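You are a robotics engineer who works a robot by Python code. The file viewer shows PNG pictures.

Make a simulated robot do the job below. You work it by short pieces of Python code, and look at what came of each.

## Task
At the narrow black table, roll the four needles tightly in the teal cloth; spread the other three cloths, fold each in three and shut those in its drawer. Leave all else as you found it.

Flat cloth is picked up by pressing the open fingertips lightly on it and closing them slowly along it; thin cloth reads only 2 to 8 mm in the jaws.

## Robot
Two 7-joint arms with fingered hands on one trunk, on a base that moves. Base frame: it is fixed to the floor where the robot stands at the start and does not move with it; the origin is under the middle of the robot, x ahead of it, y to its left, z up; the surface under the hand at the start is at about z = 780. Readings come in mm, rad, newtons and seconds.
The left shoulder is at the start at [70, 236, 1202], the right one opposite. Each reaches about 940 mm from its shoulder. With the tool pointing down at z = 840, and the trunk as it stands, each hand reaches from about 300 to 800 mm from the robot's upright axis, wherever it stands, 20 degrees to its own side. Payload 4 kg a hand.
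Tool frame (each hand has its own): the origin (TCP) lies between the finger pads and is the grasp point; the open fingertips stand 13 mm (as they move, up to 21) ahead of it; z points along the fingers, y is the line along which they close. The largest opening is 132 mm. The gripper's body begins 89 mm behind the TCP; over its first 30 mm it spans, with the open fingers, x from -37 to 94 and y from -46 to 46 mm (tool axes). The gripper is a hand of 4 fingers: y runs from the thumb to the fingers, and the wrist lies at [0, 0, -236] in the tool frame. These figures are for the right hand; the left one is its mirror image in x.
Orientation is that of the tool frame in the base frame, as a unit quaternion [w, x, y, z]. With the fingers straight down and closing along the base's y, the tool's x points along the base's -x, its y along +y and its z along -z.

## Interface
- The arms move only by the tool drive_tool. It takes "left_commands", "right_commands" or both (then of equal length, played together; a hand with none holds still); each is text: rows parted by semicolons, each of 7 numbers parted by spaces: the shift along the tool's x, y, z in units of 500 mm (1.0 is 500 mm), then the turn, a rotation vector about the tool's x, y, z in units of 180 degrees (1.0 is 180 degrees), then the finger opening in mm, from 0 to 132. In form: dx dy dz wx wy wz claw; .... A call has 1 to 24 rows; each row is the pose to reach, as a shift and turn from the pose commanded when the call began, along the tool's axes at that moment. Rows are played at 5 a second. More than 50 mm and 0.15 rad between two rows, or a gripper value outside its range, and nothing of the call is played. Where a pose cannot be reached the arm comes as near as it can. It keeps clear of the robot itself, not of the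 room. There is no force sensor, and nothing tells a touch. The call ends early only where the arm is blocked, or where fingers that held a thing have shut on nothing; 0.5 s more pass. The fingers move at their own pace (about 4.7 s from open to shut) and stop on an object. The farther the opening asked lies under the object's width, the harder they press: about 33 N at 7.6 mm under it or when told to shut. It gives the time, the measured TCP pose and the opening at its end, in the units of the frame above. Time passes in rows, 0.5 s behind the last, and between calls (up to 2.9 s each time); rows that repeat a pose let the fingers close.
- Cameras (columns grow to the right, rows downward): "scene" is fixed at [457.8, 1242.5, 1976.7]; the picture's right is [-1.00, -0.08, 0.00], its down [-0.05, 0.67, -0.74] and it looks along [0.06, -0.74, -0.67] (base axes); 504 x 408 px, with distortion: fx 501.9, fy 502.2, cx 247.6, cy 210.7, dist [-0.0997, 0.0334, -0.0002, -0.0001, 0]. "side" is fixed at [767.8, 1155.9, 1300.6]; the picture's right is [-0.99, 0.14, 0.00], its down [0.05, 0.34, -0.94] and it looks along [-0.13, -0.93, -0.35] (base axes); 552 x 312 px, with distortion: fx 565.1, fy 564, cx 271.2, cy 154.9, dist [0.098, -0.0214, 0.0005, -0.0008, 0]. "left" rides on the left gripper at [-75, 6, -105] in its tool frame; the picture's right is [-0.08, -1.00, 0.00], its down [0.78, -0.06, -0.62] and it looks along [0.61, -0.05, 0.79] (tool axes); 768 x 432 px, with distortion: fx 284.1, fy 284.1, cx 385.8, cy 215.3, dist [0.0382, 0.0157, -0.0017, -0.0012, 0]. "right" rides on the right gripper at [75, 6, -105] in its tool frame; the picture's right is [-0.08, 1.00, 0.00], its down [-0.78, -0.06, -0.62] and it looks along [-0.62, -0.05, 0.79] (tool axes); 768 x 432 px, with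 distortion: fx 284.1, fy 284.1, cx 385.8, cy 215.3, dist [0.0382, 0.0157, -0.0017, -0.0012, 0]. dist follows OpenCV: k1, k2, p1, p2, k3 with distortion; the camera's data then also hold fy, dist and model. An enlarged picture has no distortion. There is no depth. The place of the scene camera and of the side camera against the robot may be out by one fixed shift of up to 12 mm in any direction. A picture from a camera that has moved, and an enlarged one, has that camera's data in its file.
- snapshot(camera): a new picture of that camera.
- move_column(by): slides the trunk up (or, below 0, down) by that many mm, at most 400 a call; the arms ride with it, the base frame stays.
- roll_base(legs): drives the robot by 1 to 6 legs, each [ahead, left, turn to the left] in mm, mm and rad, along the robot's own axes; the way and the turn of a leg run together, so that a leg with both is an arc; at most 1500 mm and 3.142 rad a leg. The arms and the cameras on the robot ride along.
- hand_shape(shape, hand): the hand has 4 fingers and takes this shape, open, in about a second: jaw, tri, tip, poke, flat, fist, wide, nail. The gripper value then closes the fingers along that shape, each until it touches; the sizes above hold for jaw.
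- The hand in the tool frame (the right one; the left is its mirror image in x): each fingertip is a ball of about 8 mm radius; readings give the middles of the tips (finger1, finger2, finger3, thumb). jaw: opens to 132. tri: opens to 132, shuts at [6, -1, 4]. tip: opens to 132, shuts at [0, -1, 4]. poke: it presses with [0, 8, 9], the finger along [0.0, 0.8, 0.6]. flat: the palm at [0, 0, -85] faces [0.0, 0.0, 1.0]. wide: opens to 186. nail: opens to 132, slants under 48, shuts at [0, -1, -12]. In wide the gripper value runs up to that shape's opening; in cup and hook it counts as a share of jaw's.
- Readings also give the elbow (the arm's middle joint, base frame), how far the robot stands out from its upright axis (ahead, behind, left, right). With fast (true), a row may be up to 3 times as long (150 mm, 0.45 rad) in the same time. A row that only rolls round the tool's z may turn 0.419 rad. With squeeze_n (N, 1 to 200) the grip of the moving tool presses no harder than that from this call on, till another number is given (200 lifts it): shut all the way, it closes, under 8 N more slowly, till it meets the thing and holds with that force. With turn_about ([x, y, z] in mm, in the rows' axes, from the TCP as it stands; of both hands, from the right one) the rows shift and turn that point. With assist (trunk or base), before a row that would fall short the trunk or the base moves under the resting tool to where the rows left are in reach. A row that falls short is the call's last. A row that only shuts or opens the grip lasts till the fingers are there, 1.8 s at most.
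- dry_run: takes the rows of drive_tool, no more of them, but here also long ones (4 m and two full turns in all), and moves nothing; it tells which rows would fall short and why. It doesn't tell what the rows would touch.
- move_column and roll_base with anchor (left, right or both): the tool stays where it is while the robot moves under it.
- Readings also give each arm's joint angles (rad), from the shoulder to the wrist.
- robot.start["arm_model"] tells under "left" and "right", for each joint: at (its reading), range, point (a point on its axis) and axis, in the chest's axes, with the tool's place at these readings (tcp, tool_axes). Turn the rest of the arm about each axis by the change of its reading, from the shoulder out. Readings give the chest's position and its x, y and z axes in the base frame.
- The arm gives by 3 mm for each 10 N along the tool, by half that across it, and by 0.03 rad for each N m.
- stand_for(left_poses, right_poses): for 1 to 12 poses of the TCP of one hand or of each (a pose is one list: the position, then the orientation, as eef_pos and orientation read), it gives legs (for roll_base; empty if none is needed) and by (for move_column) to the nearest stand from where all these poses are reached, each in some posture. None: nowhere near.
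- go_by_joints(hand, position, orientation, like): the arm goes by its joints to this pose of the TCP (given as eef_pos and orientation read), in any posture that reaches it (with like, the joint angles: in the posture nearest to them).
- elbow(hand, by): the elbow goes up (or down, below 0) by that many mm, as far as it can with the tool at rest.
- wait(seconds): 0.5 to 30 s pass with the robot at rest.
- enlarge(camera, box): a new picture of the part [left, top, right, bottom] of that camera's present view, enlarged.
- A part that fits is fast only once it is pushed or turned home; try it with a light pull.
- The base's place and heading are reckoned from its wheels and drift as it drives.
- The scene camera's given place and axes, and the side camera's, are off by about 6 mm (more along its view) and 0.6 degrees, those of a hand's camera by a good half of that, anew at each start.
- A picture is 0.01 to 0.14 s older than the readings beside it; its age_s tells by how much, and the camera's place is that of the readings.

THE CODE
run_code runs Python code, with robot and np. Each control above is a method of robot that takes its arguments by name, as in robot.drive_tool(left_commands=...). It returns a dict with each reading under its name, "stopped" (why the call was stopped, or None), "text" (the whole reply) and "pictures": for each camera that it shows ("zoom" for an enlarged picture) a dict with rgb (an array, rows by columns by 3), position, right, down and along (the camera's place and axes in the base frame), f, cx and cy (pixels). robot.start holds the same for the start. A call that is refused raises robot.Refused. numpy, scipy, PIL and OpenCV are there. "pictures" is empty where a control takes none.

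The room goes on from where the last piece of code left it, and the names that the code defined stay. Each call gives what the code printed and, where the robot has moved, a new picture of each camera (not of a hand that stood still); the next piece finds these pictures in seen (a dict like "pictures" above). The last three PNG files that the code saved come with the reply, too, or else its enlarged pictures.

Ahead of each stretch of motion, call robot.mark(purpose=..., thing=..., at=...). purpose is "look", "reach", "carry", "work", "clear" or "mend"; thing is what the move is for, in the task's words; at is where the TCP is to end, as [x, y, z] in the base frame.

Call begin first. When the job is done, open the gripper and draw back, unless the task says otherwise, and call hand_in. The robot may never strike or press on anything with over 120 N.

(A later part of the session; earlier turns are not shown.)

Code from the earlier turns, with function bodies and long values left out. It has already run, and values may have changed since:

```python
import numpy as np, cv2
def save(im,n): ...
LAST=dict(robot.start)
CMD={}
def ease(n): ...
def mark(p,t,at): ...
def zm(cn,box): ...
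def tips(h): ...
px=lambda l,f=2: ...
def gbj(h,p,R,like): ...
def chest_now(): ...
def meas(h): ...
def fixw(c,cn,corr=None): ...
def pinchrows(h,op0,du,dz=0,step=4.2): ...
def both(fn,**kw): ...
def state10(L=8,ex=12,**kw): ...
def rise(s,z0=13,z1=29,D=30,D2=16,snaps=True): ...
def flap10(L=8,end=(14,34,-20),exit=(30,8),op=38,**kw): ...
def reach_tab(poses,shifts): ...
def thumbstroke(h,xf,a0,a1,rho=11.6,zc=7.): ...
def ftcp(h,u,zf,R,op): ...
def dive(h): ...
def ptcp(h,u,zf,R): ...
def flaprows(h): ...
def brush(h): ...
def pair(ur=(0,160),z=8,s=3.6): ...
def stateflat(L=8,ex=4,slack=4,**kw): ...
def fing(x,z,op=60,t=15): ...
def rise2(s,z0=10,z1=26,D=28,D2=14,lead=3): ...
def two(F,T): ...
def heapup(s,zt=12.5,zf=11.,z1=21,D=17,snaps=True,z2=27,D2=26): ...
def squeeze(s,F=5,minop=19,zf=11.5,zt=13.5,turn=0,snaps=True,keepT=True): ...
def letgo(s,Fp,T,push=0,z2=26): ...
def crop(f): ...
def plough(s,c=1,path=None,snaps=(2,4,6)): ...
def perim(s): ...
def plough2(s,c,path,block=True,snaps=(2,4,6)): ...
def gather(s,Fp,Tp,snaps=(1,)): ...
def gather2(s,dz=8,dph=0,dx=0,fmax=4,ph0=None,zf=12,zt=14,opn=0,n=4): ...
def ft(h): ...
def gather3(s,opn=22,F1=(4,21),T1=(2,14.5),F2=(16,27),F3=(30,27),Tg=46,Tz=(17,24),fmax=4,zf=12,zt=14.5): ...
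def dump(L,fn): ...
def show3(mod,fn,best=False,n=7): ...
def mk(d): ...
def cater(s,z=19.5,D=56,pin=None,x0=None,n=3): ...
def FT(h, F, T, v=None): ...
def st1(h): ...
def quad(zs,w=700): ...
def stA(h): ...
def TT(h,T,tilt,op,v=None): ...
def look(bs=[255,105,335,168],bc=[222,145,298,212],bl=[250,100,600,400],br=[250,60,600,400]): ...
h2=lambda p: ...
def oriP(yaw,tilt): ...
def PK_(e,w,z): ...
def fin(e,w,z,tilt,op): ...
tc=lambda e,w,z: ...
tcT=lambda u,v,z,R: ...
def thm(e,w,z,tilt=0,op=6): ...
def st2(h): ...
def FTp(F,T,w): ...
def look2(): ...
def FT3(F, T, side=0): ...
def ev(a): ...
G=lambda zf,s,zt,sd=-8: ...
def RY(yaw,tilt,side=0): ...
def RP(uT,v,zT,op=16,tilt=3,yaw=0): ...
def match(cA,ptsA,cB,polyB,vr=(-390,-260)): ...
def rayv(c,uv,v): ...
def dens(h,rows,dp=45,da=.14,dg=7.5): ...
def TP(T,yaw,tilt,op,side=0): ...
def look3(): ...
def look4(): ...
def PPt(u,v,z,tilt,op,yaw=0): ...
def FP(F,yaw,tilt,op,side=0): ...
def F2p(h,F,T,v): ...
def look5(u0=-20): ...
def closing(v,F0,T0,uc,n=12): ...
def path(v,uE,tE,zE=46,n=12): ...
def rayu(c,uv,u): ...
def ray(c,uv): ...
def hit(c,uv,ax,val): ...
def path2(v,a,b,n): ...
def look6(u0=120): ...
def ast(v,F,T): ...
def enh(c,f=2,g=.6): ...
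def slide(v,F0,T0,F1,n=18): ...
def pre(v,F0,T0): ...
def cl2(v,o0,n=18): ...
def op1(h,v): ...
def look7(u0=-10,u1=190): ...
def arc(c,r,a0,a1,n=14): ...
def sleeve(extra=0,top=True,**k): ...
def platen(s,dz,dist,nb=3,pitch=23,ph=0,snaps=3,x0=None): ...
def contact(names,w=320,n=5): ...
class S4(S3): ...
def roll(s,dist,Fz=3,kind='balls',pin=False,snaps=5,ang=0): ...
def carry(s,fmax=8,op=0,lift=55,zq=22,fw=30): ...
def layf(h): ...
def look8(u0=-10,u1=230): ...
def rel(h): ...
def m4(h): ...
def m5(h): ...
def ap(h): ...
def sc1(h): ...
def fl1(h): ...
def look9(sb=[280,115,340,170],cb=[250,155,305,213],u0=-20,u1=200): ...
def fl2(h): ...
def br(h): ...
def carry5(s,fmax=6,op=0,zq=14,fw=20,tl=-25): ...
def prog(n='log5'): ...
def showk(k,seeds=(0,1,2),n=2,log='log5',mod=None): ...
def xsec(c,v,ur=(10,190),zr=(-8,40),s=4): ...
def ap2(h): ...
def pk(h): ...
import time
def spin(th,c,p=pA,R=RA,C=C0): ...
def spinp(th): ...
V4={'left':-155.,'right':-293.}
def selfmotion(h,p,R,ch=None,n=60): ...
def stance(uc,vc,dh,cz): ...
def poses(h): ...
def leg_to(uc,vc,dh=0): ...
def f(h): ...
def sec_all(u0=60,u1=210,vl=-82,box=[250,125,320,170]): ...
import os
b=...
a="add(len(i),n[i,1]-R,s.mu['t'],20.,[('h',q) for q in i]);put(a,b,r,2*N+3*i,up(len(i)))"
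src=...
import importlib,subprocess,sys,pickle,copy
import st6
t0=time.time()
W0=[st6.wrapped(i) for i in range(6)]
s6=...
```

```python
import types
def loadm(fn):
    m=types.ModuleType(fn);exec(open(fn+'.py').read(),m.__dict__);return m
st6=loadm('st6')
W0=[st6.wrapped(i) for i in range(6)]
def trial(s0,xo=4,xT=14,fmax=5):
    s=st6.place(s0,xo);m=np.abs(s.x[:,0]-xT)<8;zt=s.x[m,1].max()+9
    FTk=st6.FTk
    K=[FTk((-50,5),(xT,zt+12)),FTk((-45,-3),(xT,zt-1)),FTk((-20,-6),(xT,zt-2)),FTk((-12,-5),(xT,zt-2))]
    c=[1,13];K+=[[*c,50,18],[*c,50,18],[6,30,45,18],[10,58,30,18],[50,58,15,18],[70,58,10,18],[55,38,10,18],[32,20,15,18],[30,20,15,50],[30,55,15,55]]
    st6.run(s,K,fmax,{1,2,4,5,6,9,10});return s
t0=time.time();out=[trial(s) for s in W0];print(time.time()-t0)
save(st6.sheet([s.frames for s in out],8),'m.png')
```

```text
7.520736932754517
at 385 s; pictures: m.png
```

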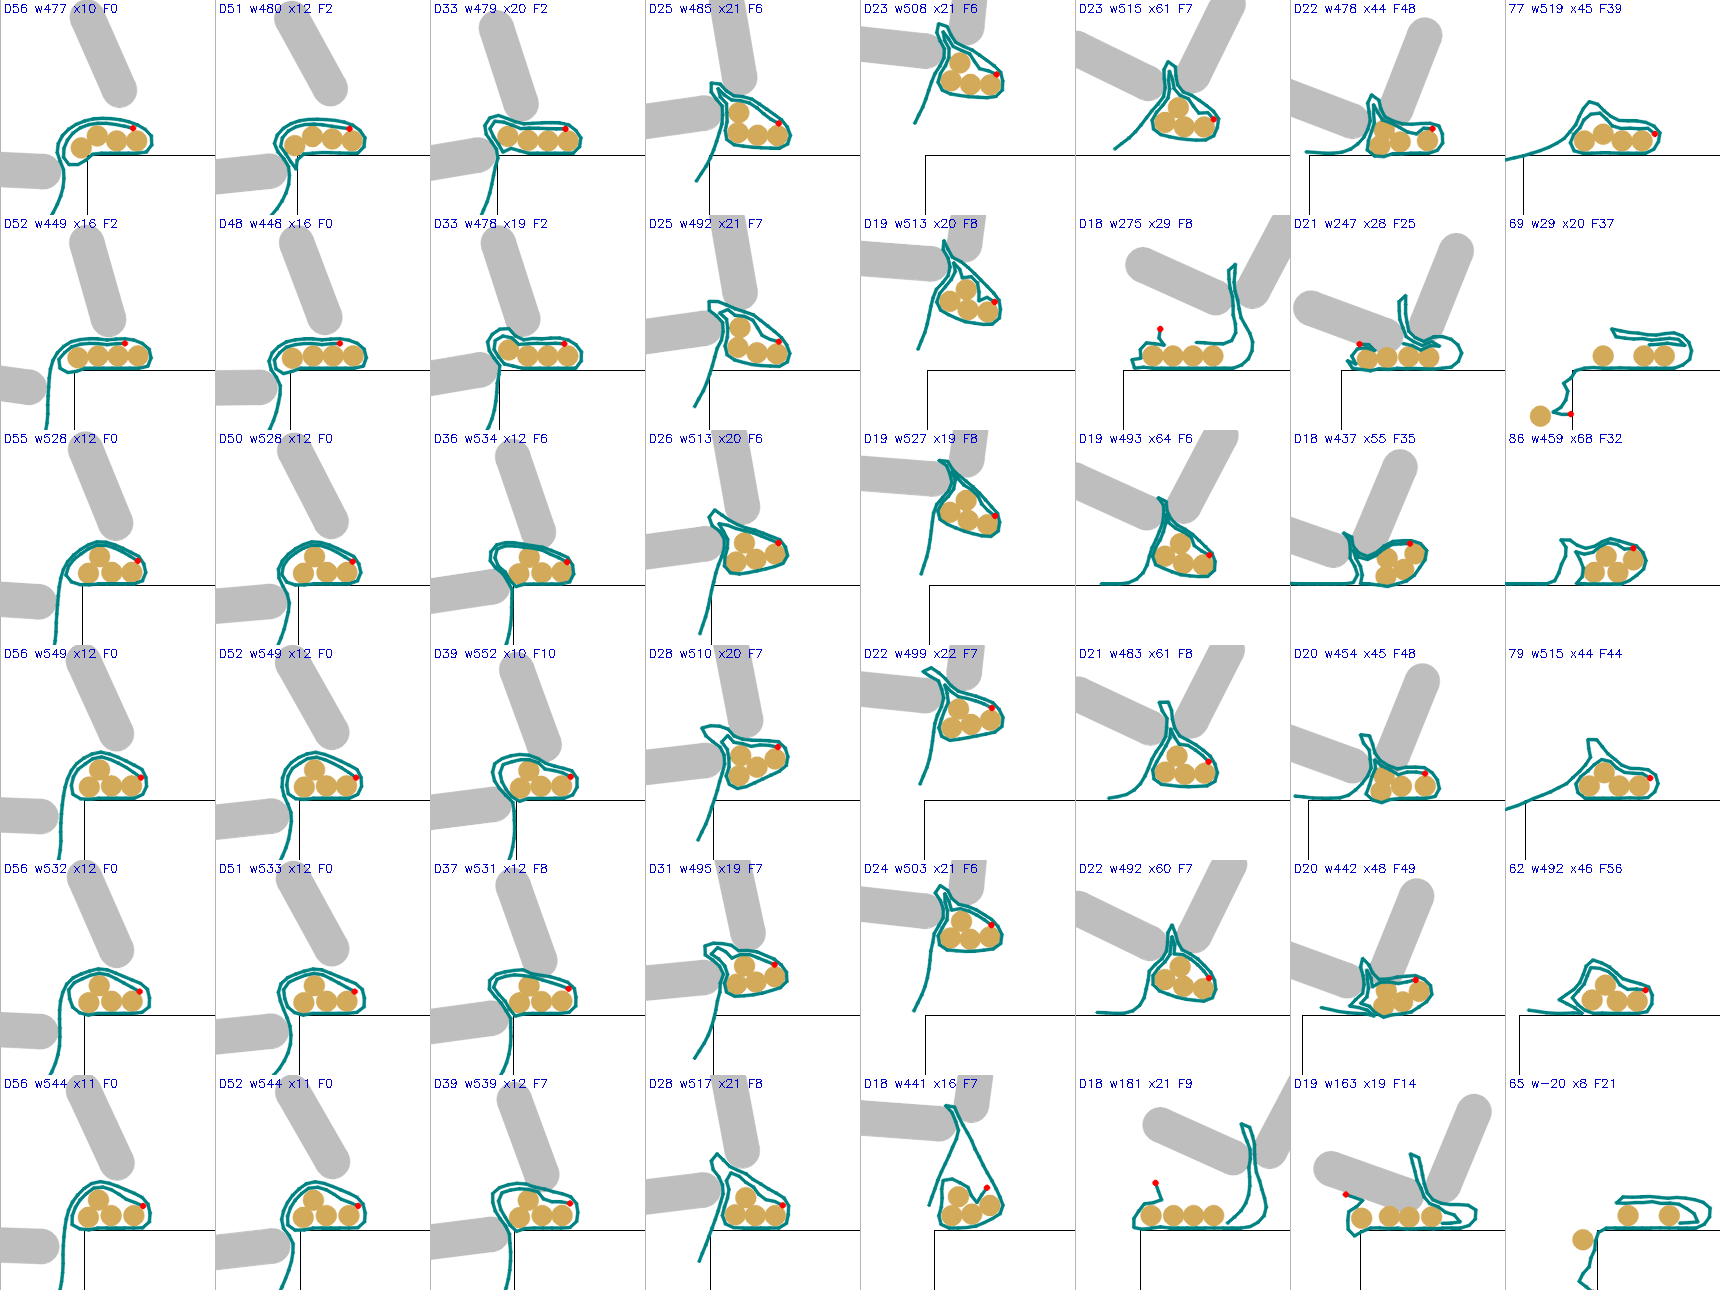

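```python
s6=open('st6.py').read()+'''
class S7(S6):
    def caps(s,h):
        x,z,a,k=h[:4];a=np.radians(a);p=np.array([x,z]);d=np.array([np.sin(a),np.cos(a)]);b=a-k*np.radians(27);q=p+28*d
        return [(p,q,8.5),(q,q+32*np.array([np.sin(b),np.cos(b)]),9.)]
def mirror(s0):
    s=copy.deepcopy(s0);s.__class__=S7;s.x[:,0]*=-1;s.n[:,0]*=-1;s.n[:,2]*=-1;s.th0*=-1;s.dq=s.dq*0;s.lam={};s.frames=[];return s
def wn(s): return np.abs(s.wind())
def tread(s,ang=-88,x0=26,x1=-32,f=2,snap=3,zmin=20,ang1=None):
    c=s.c()[0];h=np.array([c+x0,s.x[:,1].max()+14,ang,-1.]);s.h={'F':h.copy()}
    for i in range(60):
        h[1]-=np.clip((f-s.F.get('F',0))*.25,-.3,.6);h[1]=max(h[1],zmin);s.step({'F':h.copy()})
        if s.F.get('F',0)>f*.9:break
    if snap:s.snap()
    n=int(abs(x1-x0)/.6)
    for i in range(n):
        h[0]+=(x1-x0)/n;h[1]-=np.clip((f-s.F.get('F',0))*.12,-.4,.4);h[1]=max(h[1],zmin)
        if ang1 is not None:h[2]+=(ang1-ang)/n
        s.step({'F':h.copy()})
        if snap and (i+1)%(n//snap)==0:s.snap()
    s.go({'F':h+[0,20,0,0]},st=1.2);s.drop();s.rest(20)
    if snap:s.snap('%.0f'%(s.x[:,0].max()-s.x[:,0].min()))
'''
open('st6.py','w').write(s6);st6=loadm('st6')
W0=[st6.wrapped(i) for i in range(6)]
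def trial(s0,**k):
    s=st6.mirror(s0)
    for i in range(2): st6.tread(s,snap=2,**k)
    return s
t0=time.time();out=[trial(s) for s in W0];print(time.time()-t0)
save(st6.sheet([[f[40:170] if 0 else np.vstack([f[:16],f[70:170]]) for f in s.frames] for s in out],8),'m.png')
```

```text
4.934577465057373
at 385 s; pictures: m.png
```

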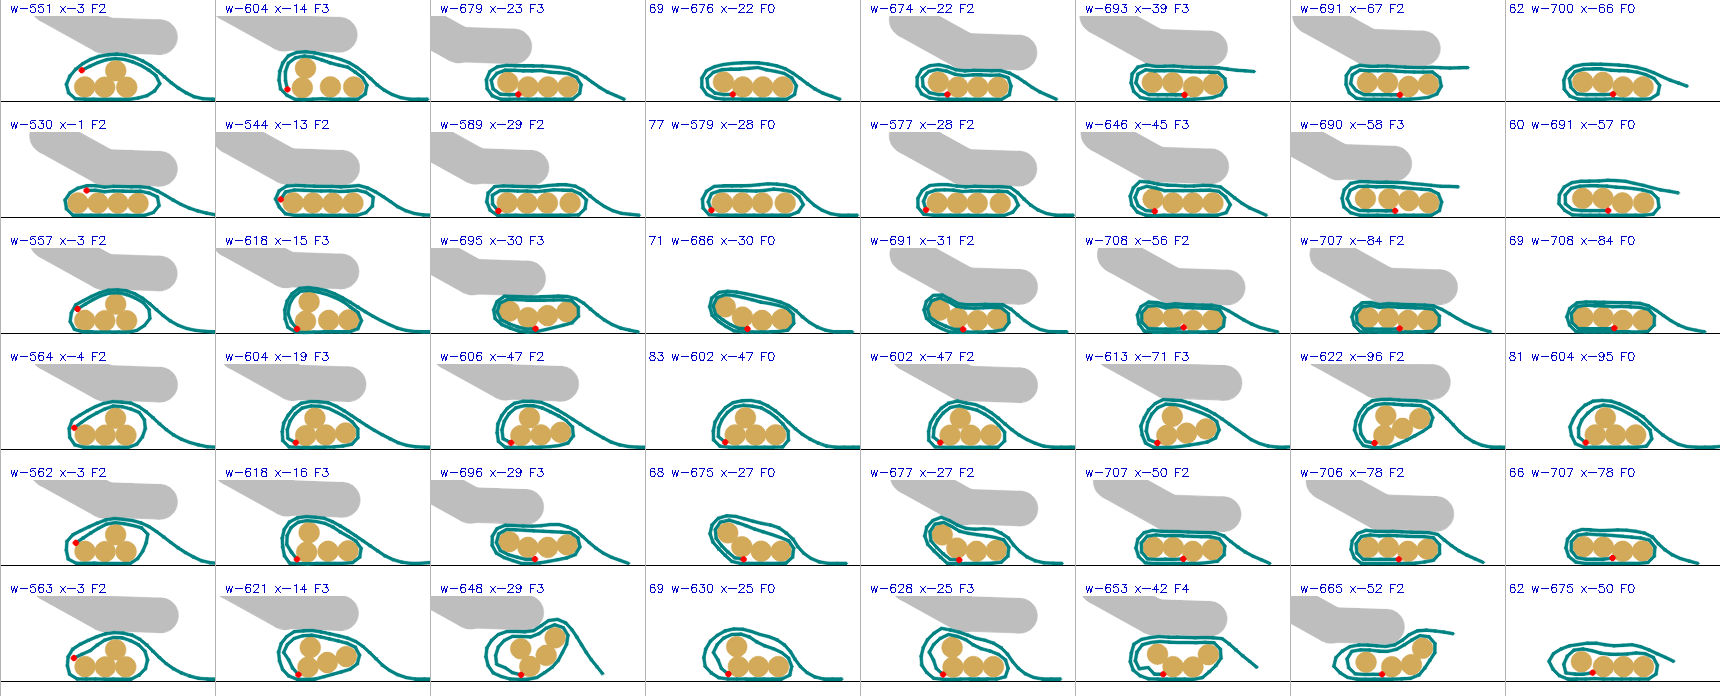

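```python
W0=[st6.wrapped(i) for i in range(8)]
print([round(s.mu['t'],2) for s in W0])
def bottom_left(s):
    # cloth length beyond the last point of the base that touches the table, as a measure of what is still unwound
    return s.x[:,0].max()-s.n[:,0].max()
res={}
t0=time.time()
for key,k in {'-88':dict(ang=-88),'-100':dict(ang=-100,x0=18),'-110':dict(ang=-110,x0=12,x1=-40),'-100 f5':dict(ang=-100,x0=18,f=5),'-100 f.7':dict(ang=-100,x0=18,f=.7),'-90>-112':dict(ang=-90,ang1=-112,x0=22),'-80':dict(ang=-80)}.items():
    o=[]
    for s0 in W0:
        s=st6.mirror(s0);w=[st6.wn(s).mean()]
        for i in range(3): st6.tread(s,snap=0,**k);w.append(st6.wn(s).mean())
        s.snap('%s %.0f'%(key,s.x[:,0].max()-s.x[:,0].min()));o.append((w,s))
    res[key]=o;print(key,[list(np.round(np.array(w[1:])-w[0]).astype(int).tolist()) for w,s in o])
print(time.time()-t0)
cut=lambda f:np.vstack([f[:16],f[85:165]])
save(st6.sheet([[cut(s.frames[0]) for w,s in o] for o in res.values()],8),'m.png')
```

```text
[0.29, 0.24, 0.24, 0.23, 0.4, 0.35, 0.31, 0.3]
-88 [[83, 113, 111], [70, 116, 156], [99, 113, 153], [38, 40, 40], [83, 103, 106], [50, 46, 43], [100, 171, 192], [61, 109, 129]]
-100 [[90, 153, 164], [63, 34, -43], [89, 201, 198], [73, 77, 150], [79, 177, 204], [66, 60, 9], [82, 153, 193], [58, 104, 82]]
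-110 [[37, 111, 138], [1, -120, -139], [83, 185, 199], [43, 47, 0], [58, 61, 166], [45, 36, 33], [68, 134, 180], [19, 69, 66]]
-100 f5 [[72, -20, -32], [71, 72, 71], [87, 181, 205], [45, 50, 52], [63, 166, 190], [46, 67, 72], [89, 154, 206], [48, 50, 104]]
-100 f.7 [[52, 50, 58], [20, 51, 68], [42, 45, 51], [33, 35, 34], [36, 37, 42], [32, 34, 34], [20, 48, 65], [19, 37, 44]]
-90>-112 [[84, 146, 149], [63, 58, -23], [73, 138, 170], [42, 46, 11], [50, 143, 184], [66, 79, 22], [88, 155, 197], [48, 163, 108]]
-80 [[84, 107, 102], [69, 118, 126], [101, 110, 105], [37, 36, 36], [99, 102, 106], [64, 55, 85], [99, 160, 198], [84, 120, 120]]
64.6704511642456
at 385 s; pictures: m.png
```

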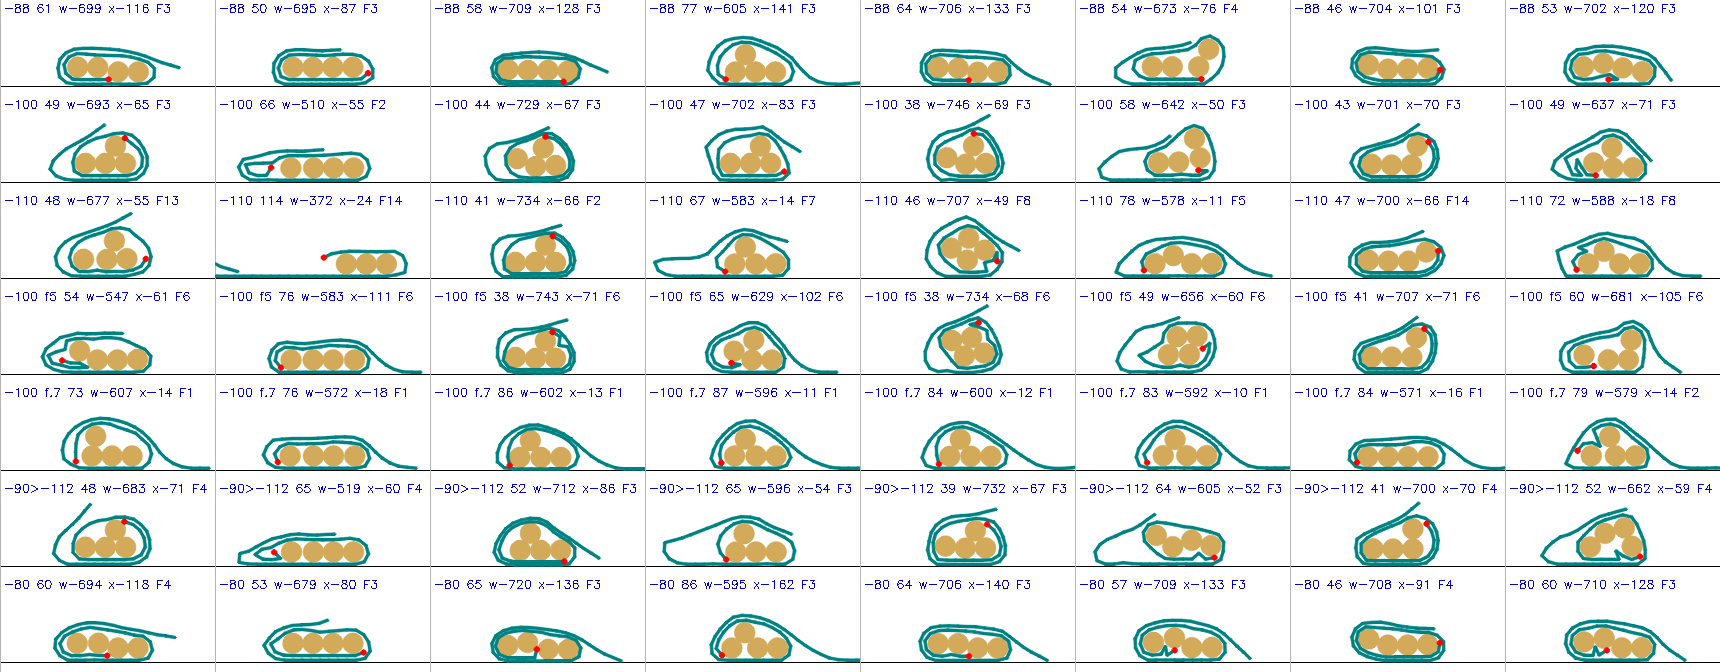

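```python
def held_tread(s0,prof,snap=3,k=8.):
    s=st6.mirror(s0);c=s.n[:,0].min();H=s.x[:,1].max()
    # bring a tail node to the pinch, taut
    d=np.r_[0,np.cumsum(np.hypot(*np.diff(s.x,axis=0).T))]
    it=np.argmin(np.abs(s.x[:,0]-(c+18))+5*np.abs(s.x[:,1]-H-.1)*(1)+np.where(np.arange(s.N)<s.N//2,99,0))
    j=min(s.N-2,np.searchsorted(d,d[it]+33))
    s.go({},pin={j:s.x[it]+[d[j]-d[it],0]},st=1.)
    tip=s.x[j]+[0,9.7];h=np.array([tip[0],H+16,prof[0][2],-1.]);s.h={'F':h.copy()};x0=tip[0]
    P=np.array([(0,6,prof[0][2])]+prof,float);w0=st6.wn(s).mean();Fm=0;z=h[1]
    for a,b in zip(P[:-1],P[1:]):
        n=int(max(abs(b[0]-a[0])/.6,abs(b[1]-a[1])/.25,4))
        for i in range(1,n+1):
            q=a+(b-a)*i/n;an=np.radians(q[2]);zc=H+s.t/2+8.5+q[1]-min(0,28*np.cos(an))*np.clip(1+q[0]/60,0,1)
            z=.7*z+.3*(zc+s.F.get('F',0)/k)
            h=np.array([x0+q[0],z,q[2],-1.]);s.step({'F':h},{j:h[:2]+9.7*np.array([-np.cos(an)*-1,-abs(np.sin(an))])});Fm=max(Fm,s.F.get('F',0))
        s.snap()
    s.go({'F':h+[0,20,0,0]},st=1.2);s.drop();s.rest(20);s.snap('%.0f'%(s.x[:,0].max()-s.x[:,0].min()))
    return s,st6.wn(s).mean()-w0,Fm
profs={'a':[(0,-2,-92),(-20,-3,-92),(-40,-4,-92),(-60,-5,-92)],'b':[(0,-4,-95),(-20,-6,-95),(-40,-7,-95),(-60,-7,-95)],'c':[(0,-3,-100),(-20,-4,-100),(-40,-5,-100),(-60,-5,-100)],'d':[(0,-3,-100),(-20,-3,-96),(-40,-3,-90),(-60,-3,-86)]}
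R={}
for key,pf in profs.items():
    R[key]=[held_tread(s0,pf) for s0 in W0 if s0.x[:,1].max()>19];print(key,[(round(g),round(F)) for s,g,F in R[key]])
cut=lambda f:np.vstack([f[:16],f[65:165]])
save(np.hstack([st6.sheet([[cut(f[:,20:200]) for f in s.frames] for s,g,F in R[k]],5) for k in 'ac']),'m.png')
```

```text
a [(14, 6), (-13, 4), (-18, 1), (98, 11), (94, 11), (-36, 0)]
b [(28, 2), (31, 3), (-7, 14), (103, 18), (94, 19), (-16, 1)]
c [(87, 19), (20, 3), (-27, 4), (104, 18), (99, 19), (-41, 1)]
d [(42, 6), (35, 3), (32, 3), (97, 7), (96, 8), (-37, 1)]
at 385 s; pictures: m.png
```

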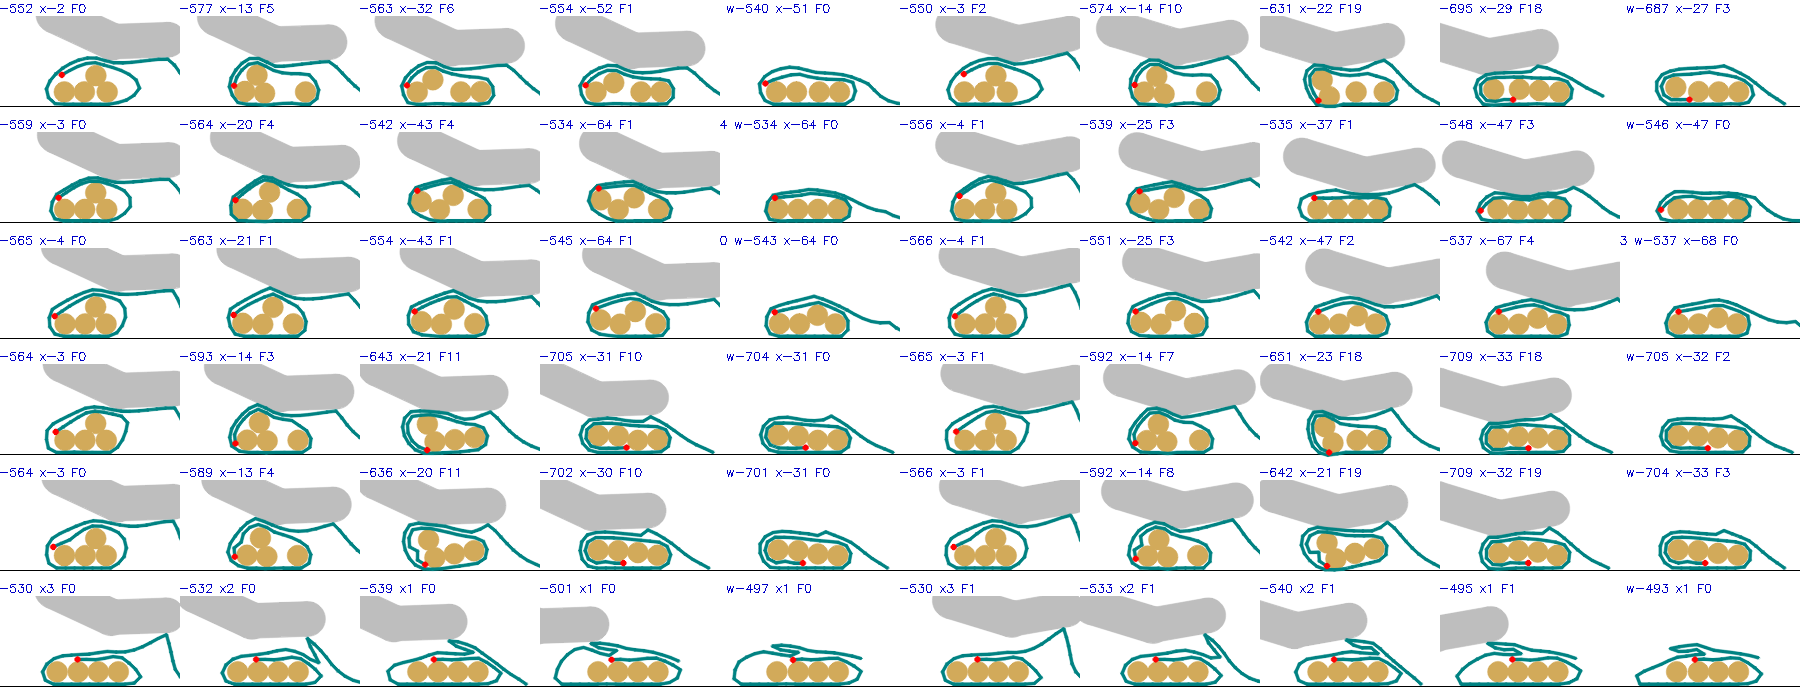

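```python
def f(h):
    v=V4[h];rows=[]
    for s in ease(8): rows.append(FP([154-4.5*s,v,35.4+4.6*s],0,10+35*s,0))
    return rows
both(f,dry=True)
mark('work','teal cloth',f('left')[-1][0])
r=both(f)
print(tips('left').round(1),tips('right').round(1))
def sec2(u0=50,u1=200,box=[255,125,325,170]):
    zs=zm('side',box);cl=zm('left',[200,0,560,380]);cr=zm('right',[210,0,570,380])
    save(np.hstack([np.vstack([xsec(zs,-82,(u0,u1),(-2,62),5),xsec(zs,-132,(u0,u1),(-2,62),5)]),np.vstack([xsec(cl,-132,(u0,u1),(-2,62),5),xsec(cr,-316,(u0,u1),(-2,62),5)])]),'x.png')
    save(quad([cl,cr,zs,zm('scene',[235,155,300,215])],760),'z.png')
sec2()
```

```text
{'left': array([1.871, 0.094]), 'right': array([1.871, 0.094])} 8
every row is in reach
left fingertips at the last pose, as now bent (base frame): [[583.0, -162.0, 840.0], [579.0, -184.0, 834.0], [577.0, -207.0, 839.0], [587.0, -185.0, 849.0]]
right fingertips at the last pose, as now bent (base frame): [[572.0, -345.0, 846.0], [571.0, -322.0, 837.0], [576.0, -299.0, 845.0], [580.0, -323.0, 852.0]]
left t=389.8 [ 152.1 -154.7   48.3] {'tilt': 44.7, 'side': -0.1, 'yaw': 179.9} open 1.9 err [ 0.5  0.3 -0.9] q [ 1.49  0.18 -2.21  1.58 -0.74 -0.85 -0.26]
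right t=389.8 [ 152.5 -292.6   48.9] {'tilt': 44.7, 'side': 0.1, 'yaw': -180.0} open 0.0 err [ 0.8  0.4 -0.3] q [ 1.44  0.4  -2.14  1.67 -0.59 -0.9  -0.52]
[[ 152.8 -130.8   43.9]
 [ 149.3 -154.8   38.5]
 [ 151.1 -178.3   43.4]
 [ 158.1 -154.8   51.3]] [[ 155.1 -315.5   48.4]
 [ 151.5 -292.5   38.2]
 [ 154.3 -269.6   46.8]
 [ 161.  -293.2   53.2]]
at 390 s; pictures: scene, right, left, side, x.png, z.png
```

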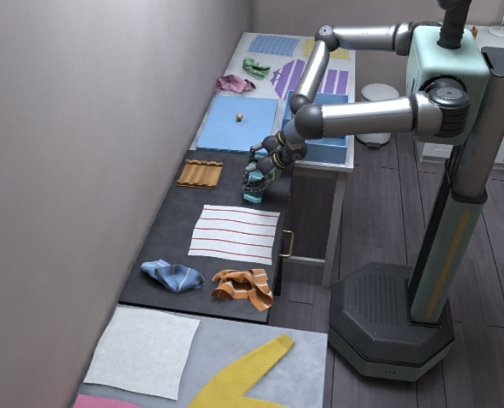

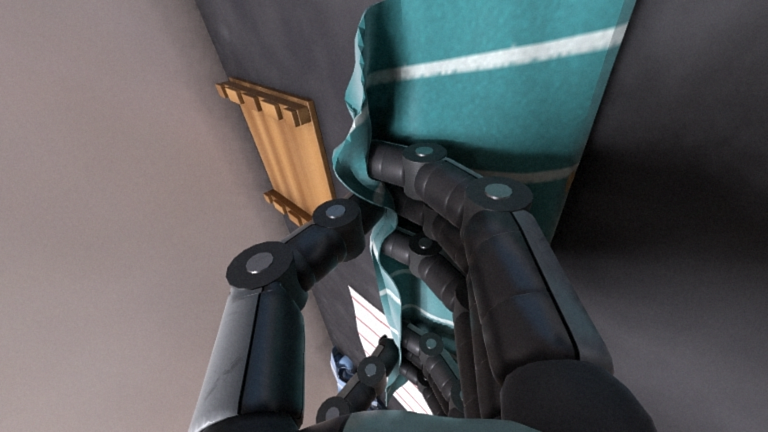

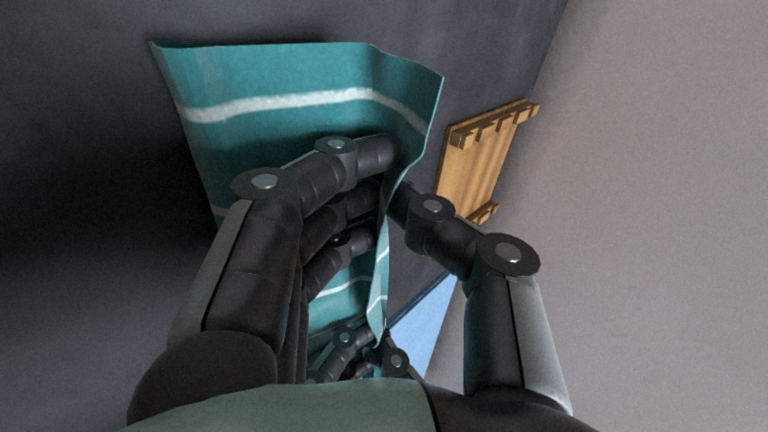

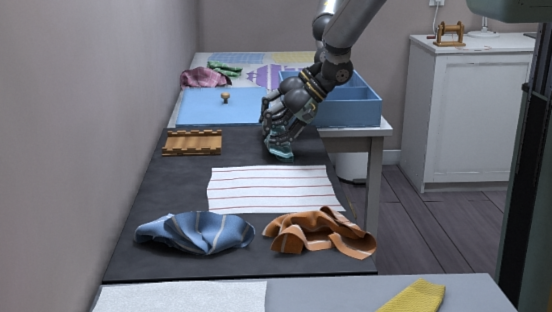

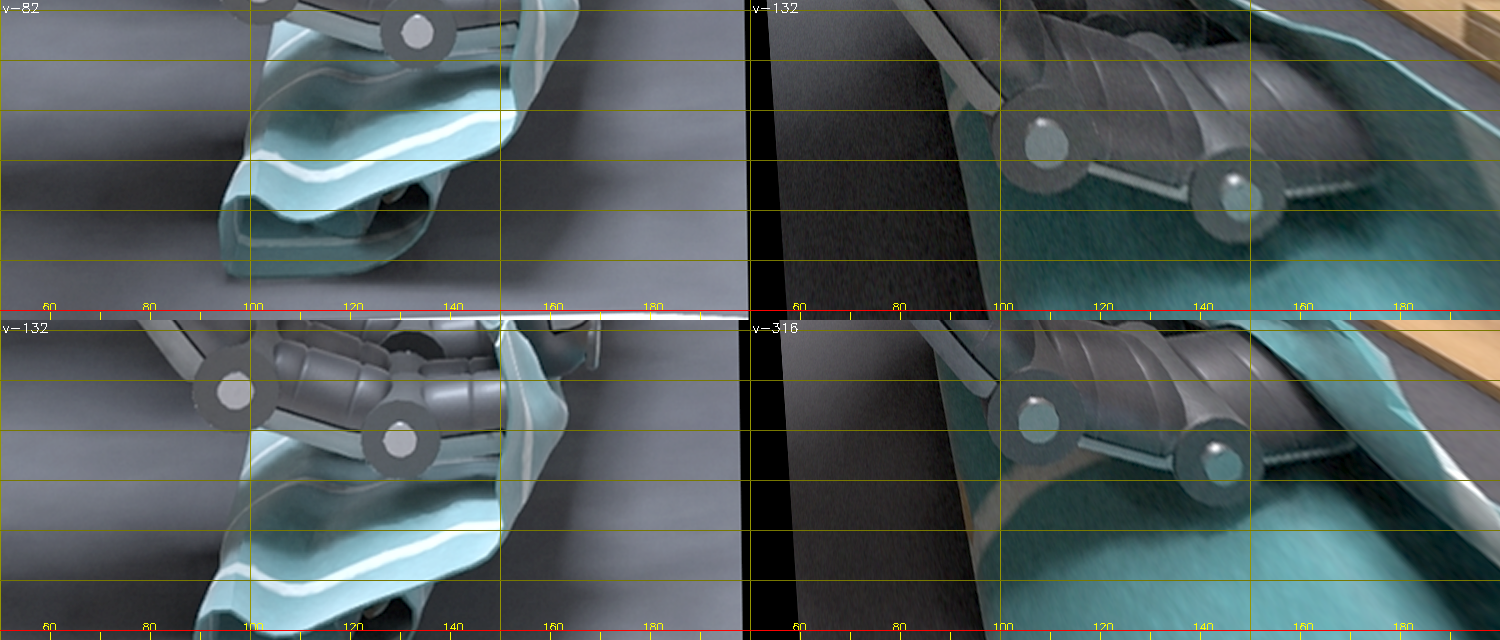

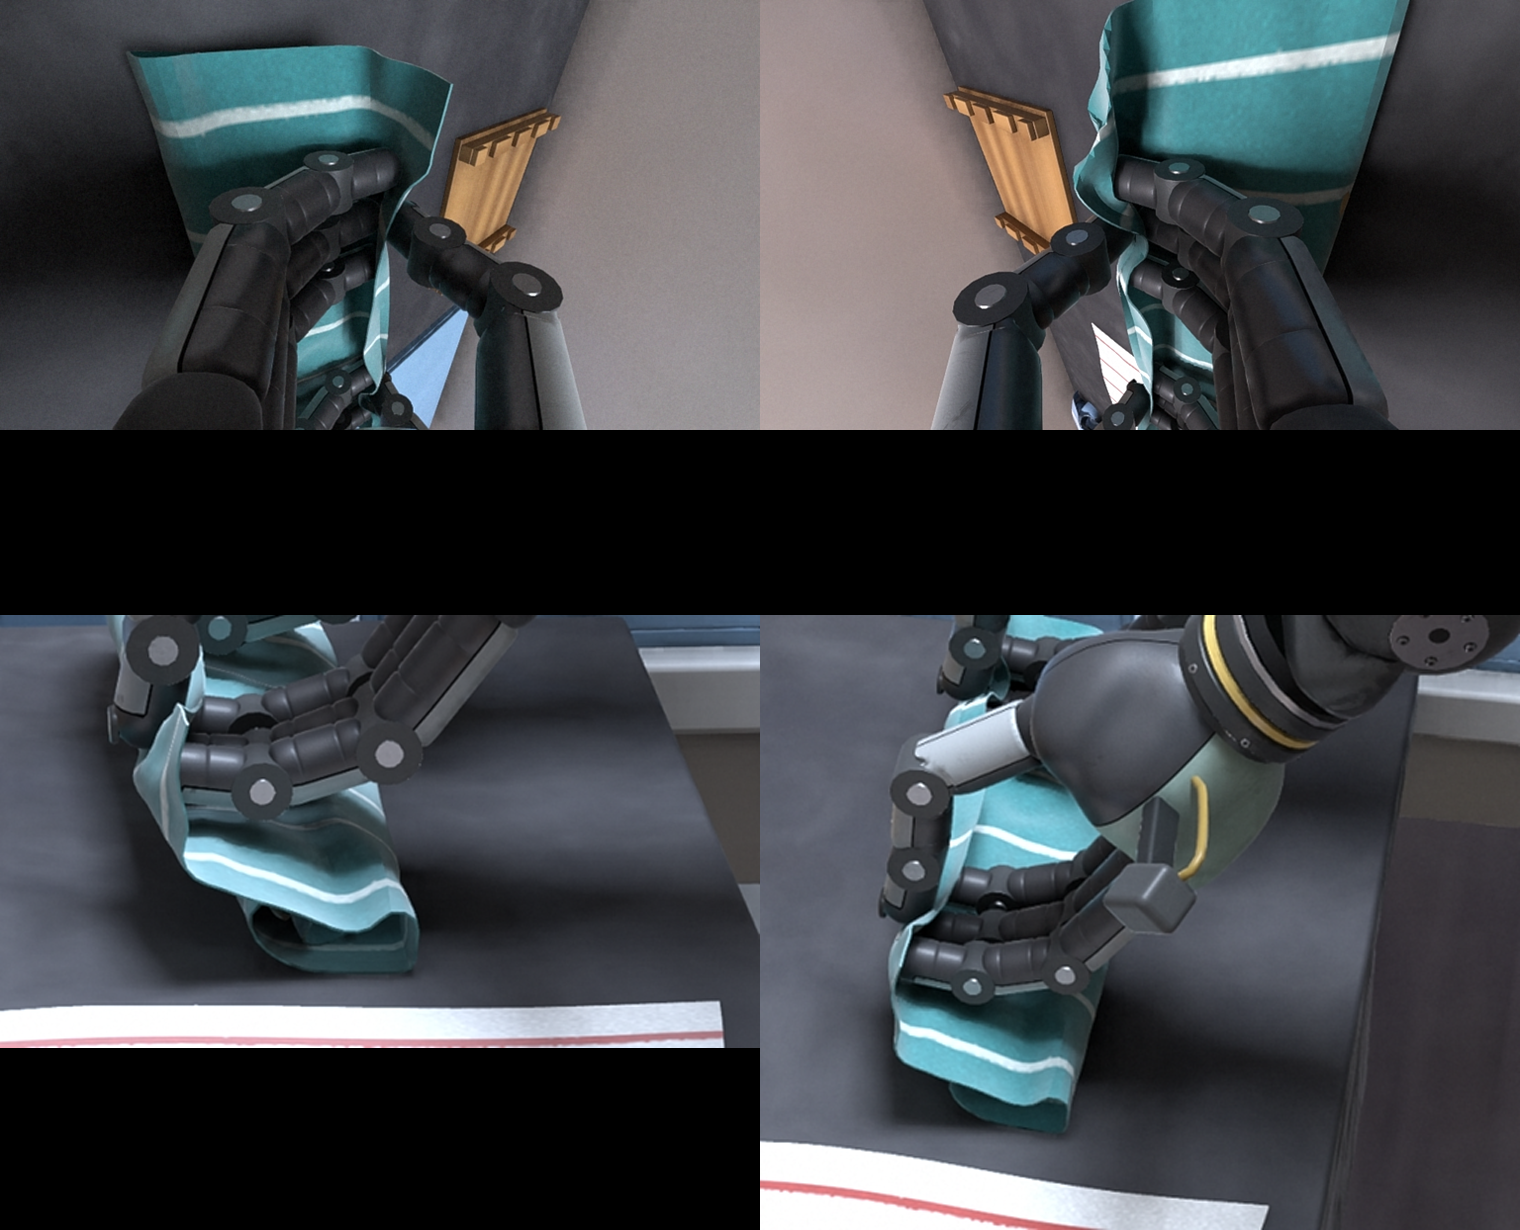

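```python
DIPo=np.array([0,26.5,-6.])
def DP(u,v,z,t,op=0):
    R=RY(0,t);return np.array([u,v,z])-R@DIPo,R,op
for h in V4:
    p,R=CMD[h];print((p+R@DIPo).round(1))
def f(h):
    v=V4[h];return [DP(128.6-3.6*s,v,34.7-3.7*s,45+12*s) for s in ease(5)]
r=both(f)
print(tips('left').round(1),tips('right').round(1))
sec2()
```

```text
[ 128.6 -155.    34.7]
[ 128.6 -293.    34.7]
left t=391.4 [ 145.4 -154.8   49.4] {'tilt': 57.1, 'side': -0.3, 'yaw': -179.8} open 1.9 err [ 0.9  0.2 -0.6] q [ 1.45  0.13 -2.33  1.62 -0.6  -1.14 -0.23]
right t=391.4 [ 144.7 -292.8   49.6] {'tilt': 56.8, 'side': -0.2, 'yaw': 179.5} open 0.0 err [ 0.2  0.2 -0.4] q [ 1.46  0.33 -2.36  1.72 -0.27 -1.15 -0.58]
[[ 147.  -130.9   45.2]
 [ 144.7 -154.9   39.2]
 [ 145.5 -178.4   44.5]
 [ 150.6 -154.9   53.6]] [[ 147.2 -315.8   49.6]
 [ 145.9 -292.7   39. ]
 [ 147.  -269.8   48. ]
 [ 152.1 -293.5   55.6]]
at 392 s; pictures: scene, right, left, side, x.png, z.png
```

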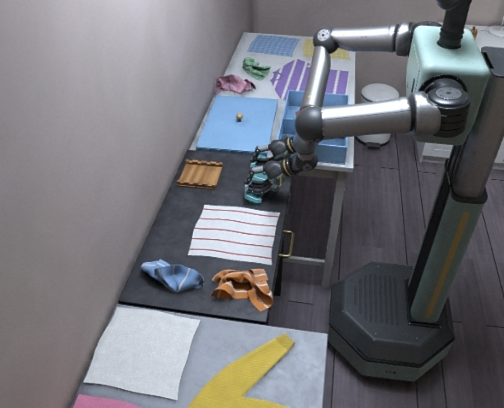

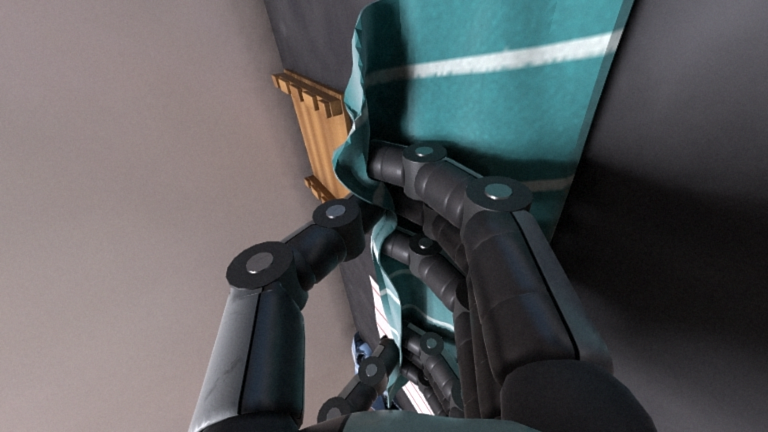

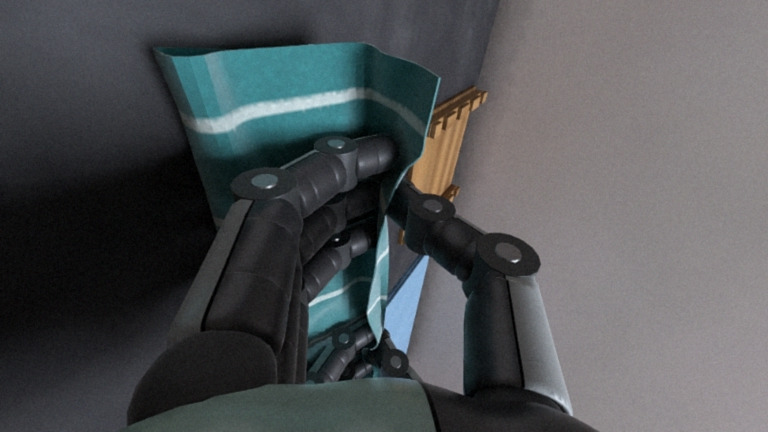

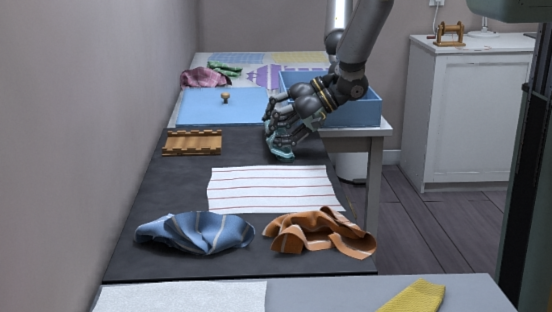

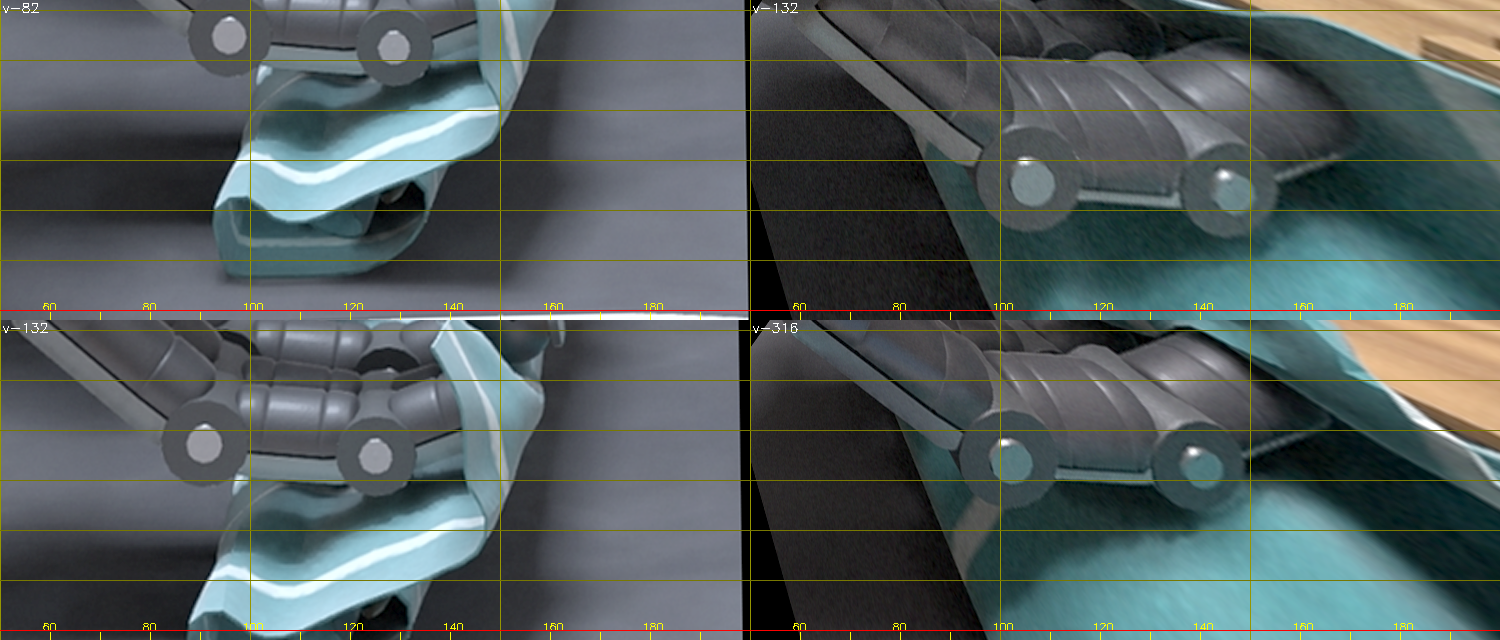

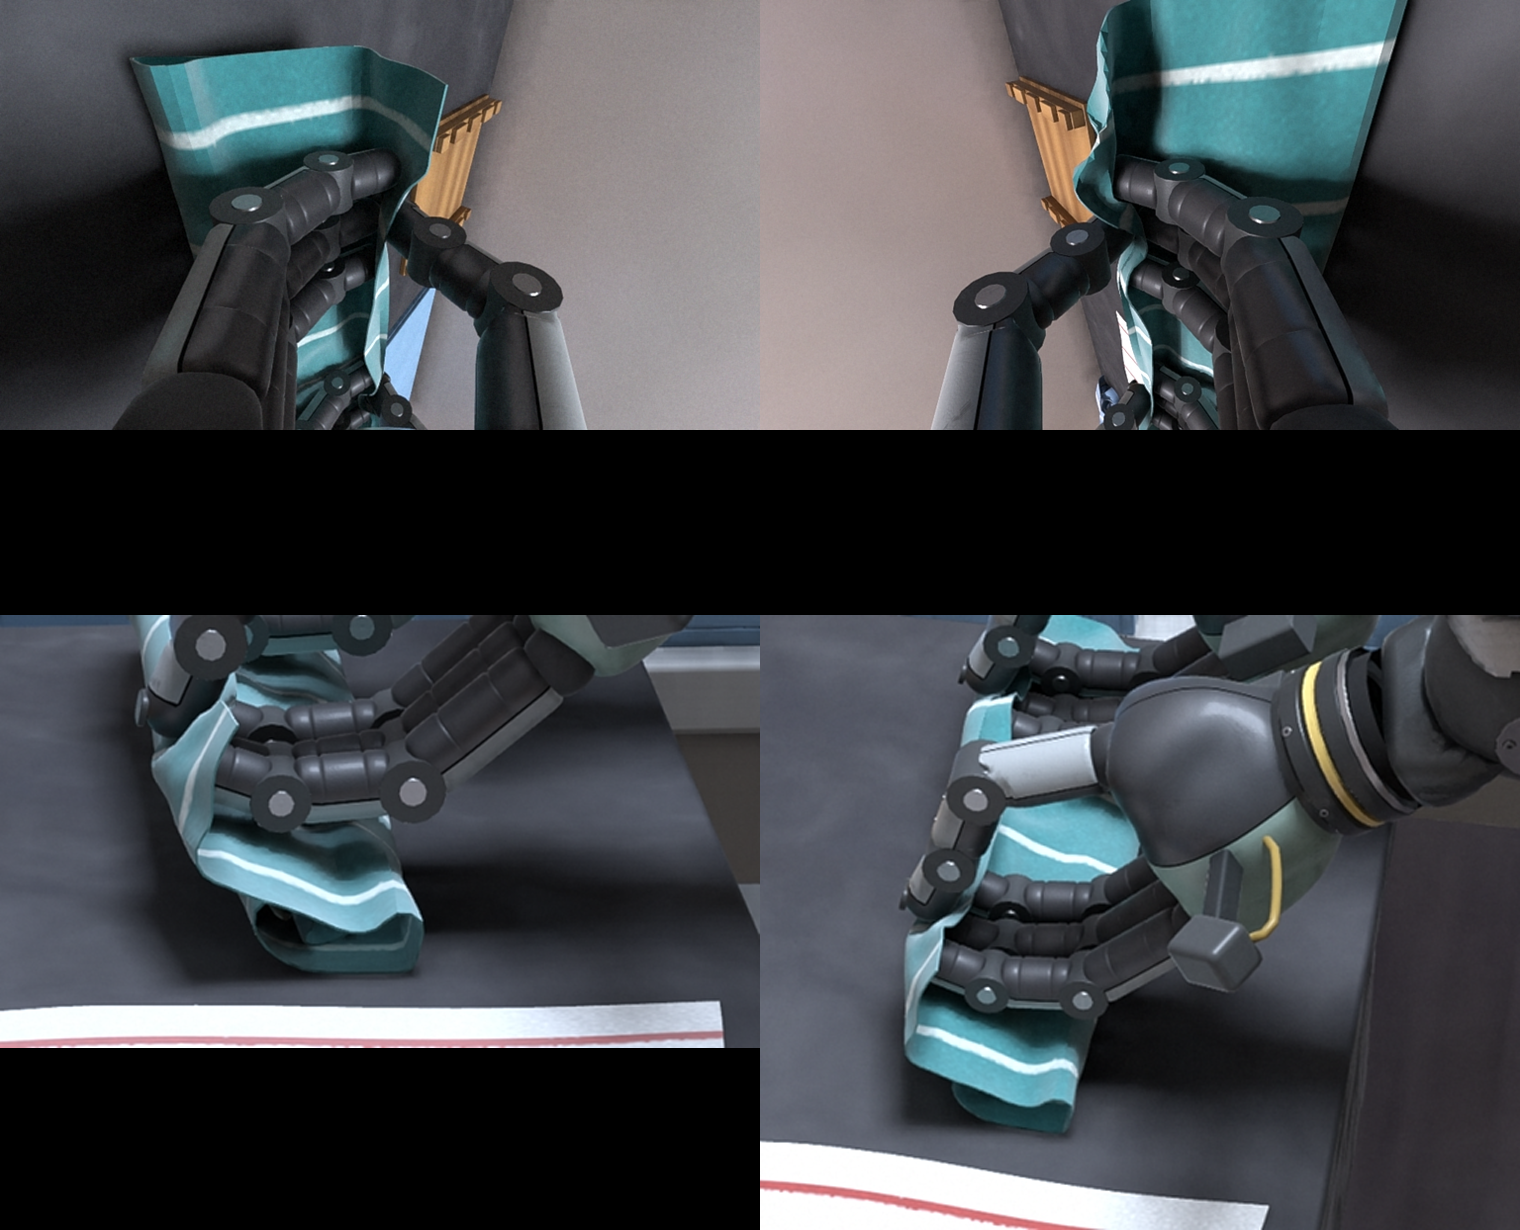

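```python
ZD={'left':31.,'right':31.};UD=125.;TD=57.
def errz(h): return (meas(h)[0]-CMD[h][0])[2]
base={h:errz(h) for h in V4};print(base)
for k in range(3):
    need=[h for h in V4 if errz(h)-base[h]<.6]
    if not need:break
    for h in need: ZD[h]-=2
    r=both(lambda h:[DP(UD,V4[h],ZD[h],TD)])
    print(ZD,LAST['left_fingertips'][1],LAST['right_fingertips'][1])
sec2()
```

```text
{'left': np.float64(-0.5569358404635949), 'right': np.float64(-0.3569358404635494)}
left t=392.8 [ 145.4 -155.2   46.8] {'tilt': 57.1, 'side': -0.3, 'yaw': -179.8} open 1.9 err [ 0.9 -0.2 -1.2] q [ 1.45  0.13 -2.33  1.61 -0.6  -1.13 -0.23]
right t=392.8 [ 145.2 -293.2   47.8] {'tilt': 56.9, 'side': -0.6, 'yaw': 179.7} open 0.0 err [ 0.7 -0.2 -0.2] q [ 1.46  0.33 -2.36  1.71 -0.27 -1.15 -0.58]
{'left': 29.0, 'right': 29.0} [0.1, 8.9, 5.0] [-0.1, 8.2, 6.9]
left t=393.4 [ 145.2 -154.5   44.9] {'tilt': 57.1, 'side': -0.3, 'yaw': -179.8} open 1.9 err [ 0.7  0.5 -1.1] q [ 1.45  0.12 -2.34  1.6  -0.59 -1.13 -0.23]
right t=393.4 [ 144.7 -292.4   45.7] {'tilt': 56.9, 'side': -0.6, 'yaw': 179.7} open 0.0 err [ 0.3  0.6 -0.3] q [ 1.45  0.32 -2.37  1.7  -0.27 -1.15 -0.58]
{'left': 27.0, 'right': 27.0} [0.1, 8.9, 5.0] [-0.1, 8.2, 6.9]
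left t=394.0 [ 145.2 -155.4   42.9] {'tilt': 57.1, 'side': -0.3, 'yaw': -179.8} open 1.9 err [ 0.8 -0.4 -1.1] q [ 1.44  0.12 -2.34  1.6  -0.59 -1.13 -0.24]
right t=394.0 [ 144.7 -293.3   43.1] {'tilt': 56.8, 'side': -0.5, 'yaw': 179.5} open 0.0 err [ 0.2 -0.3 -0.9] q [ 1.45  0.32 -2.37  1.7  -0.26 -1.15 -0.58]
{'left': 25.0, 'right': 25.0} [0.1, 8.9, 5.0] [-0.1, 8.2, 6.9]
at 394 s; pictures: scene, right, left, side, x.png, z.png
```

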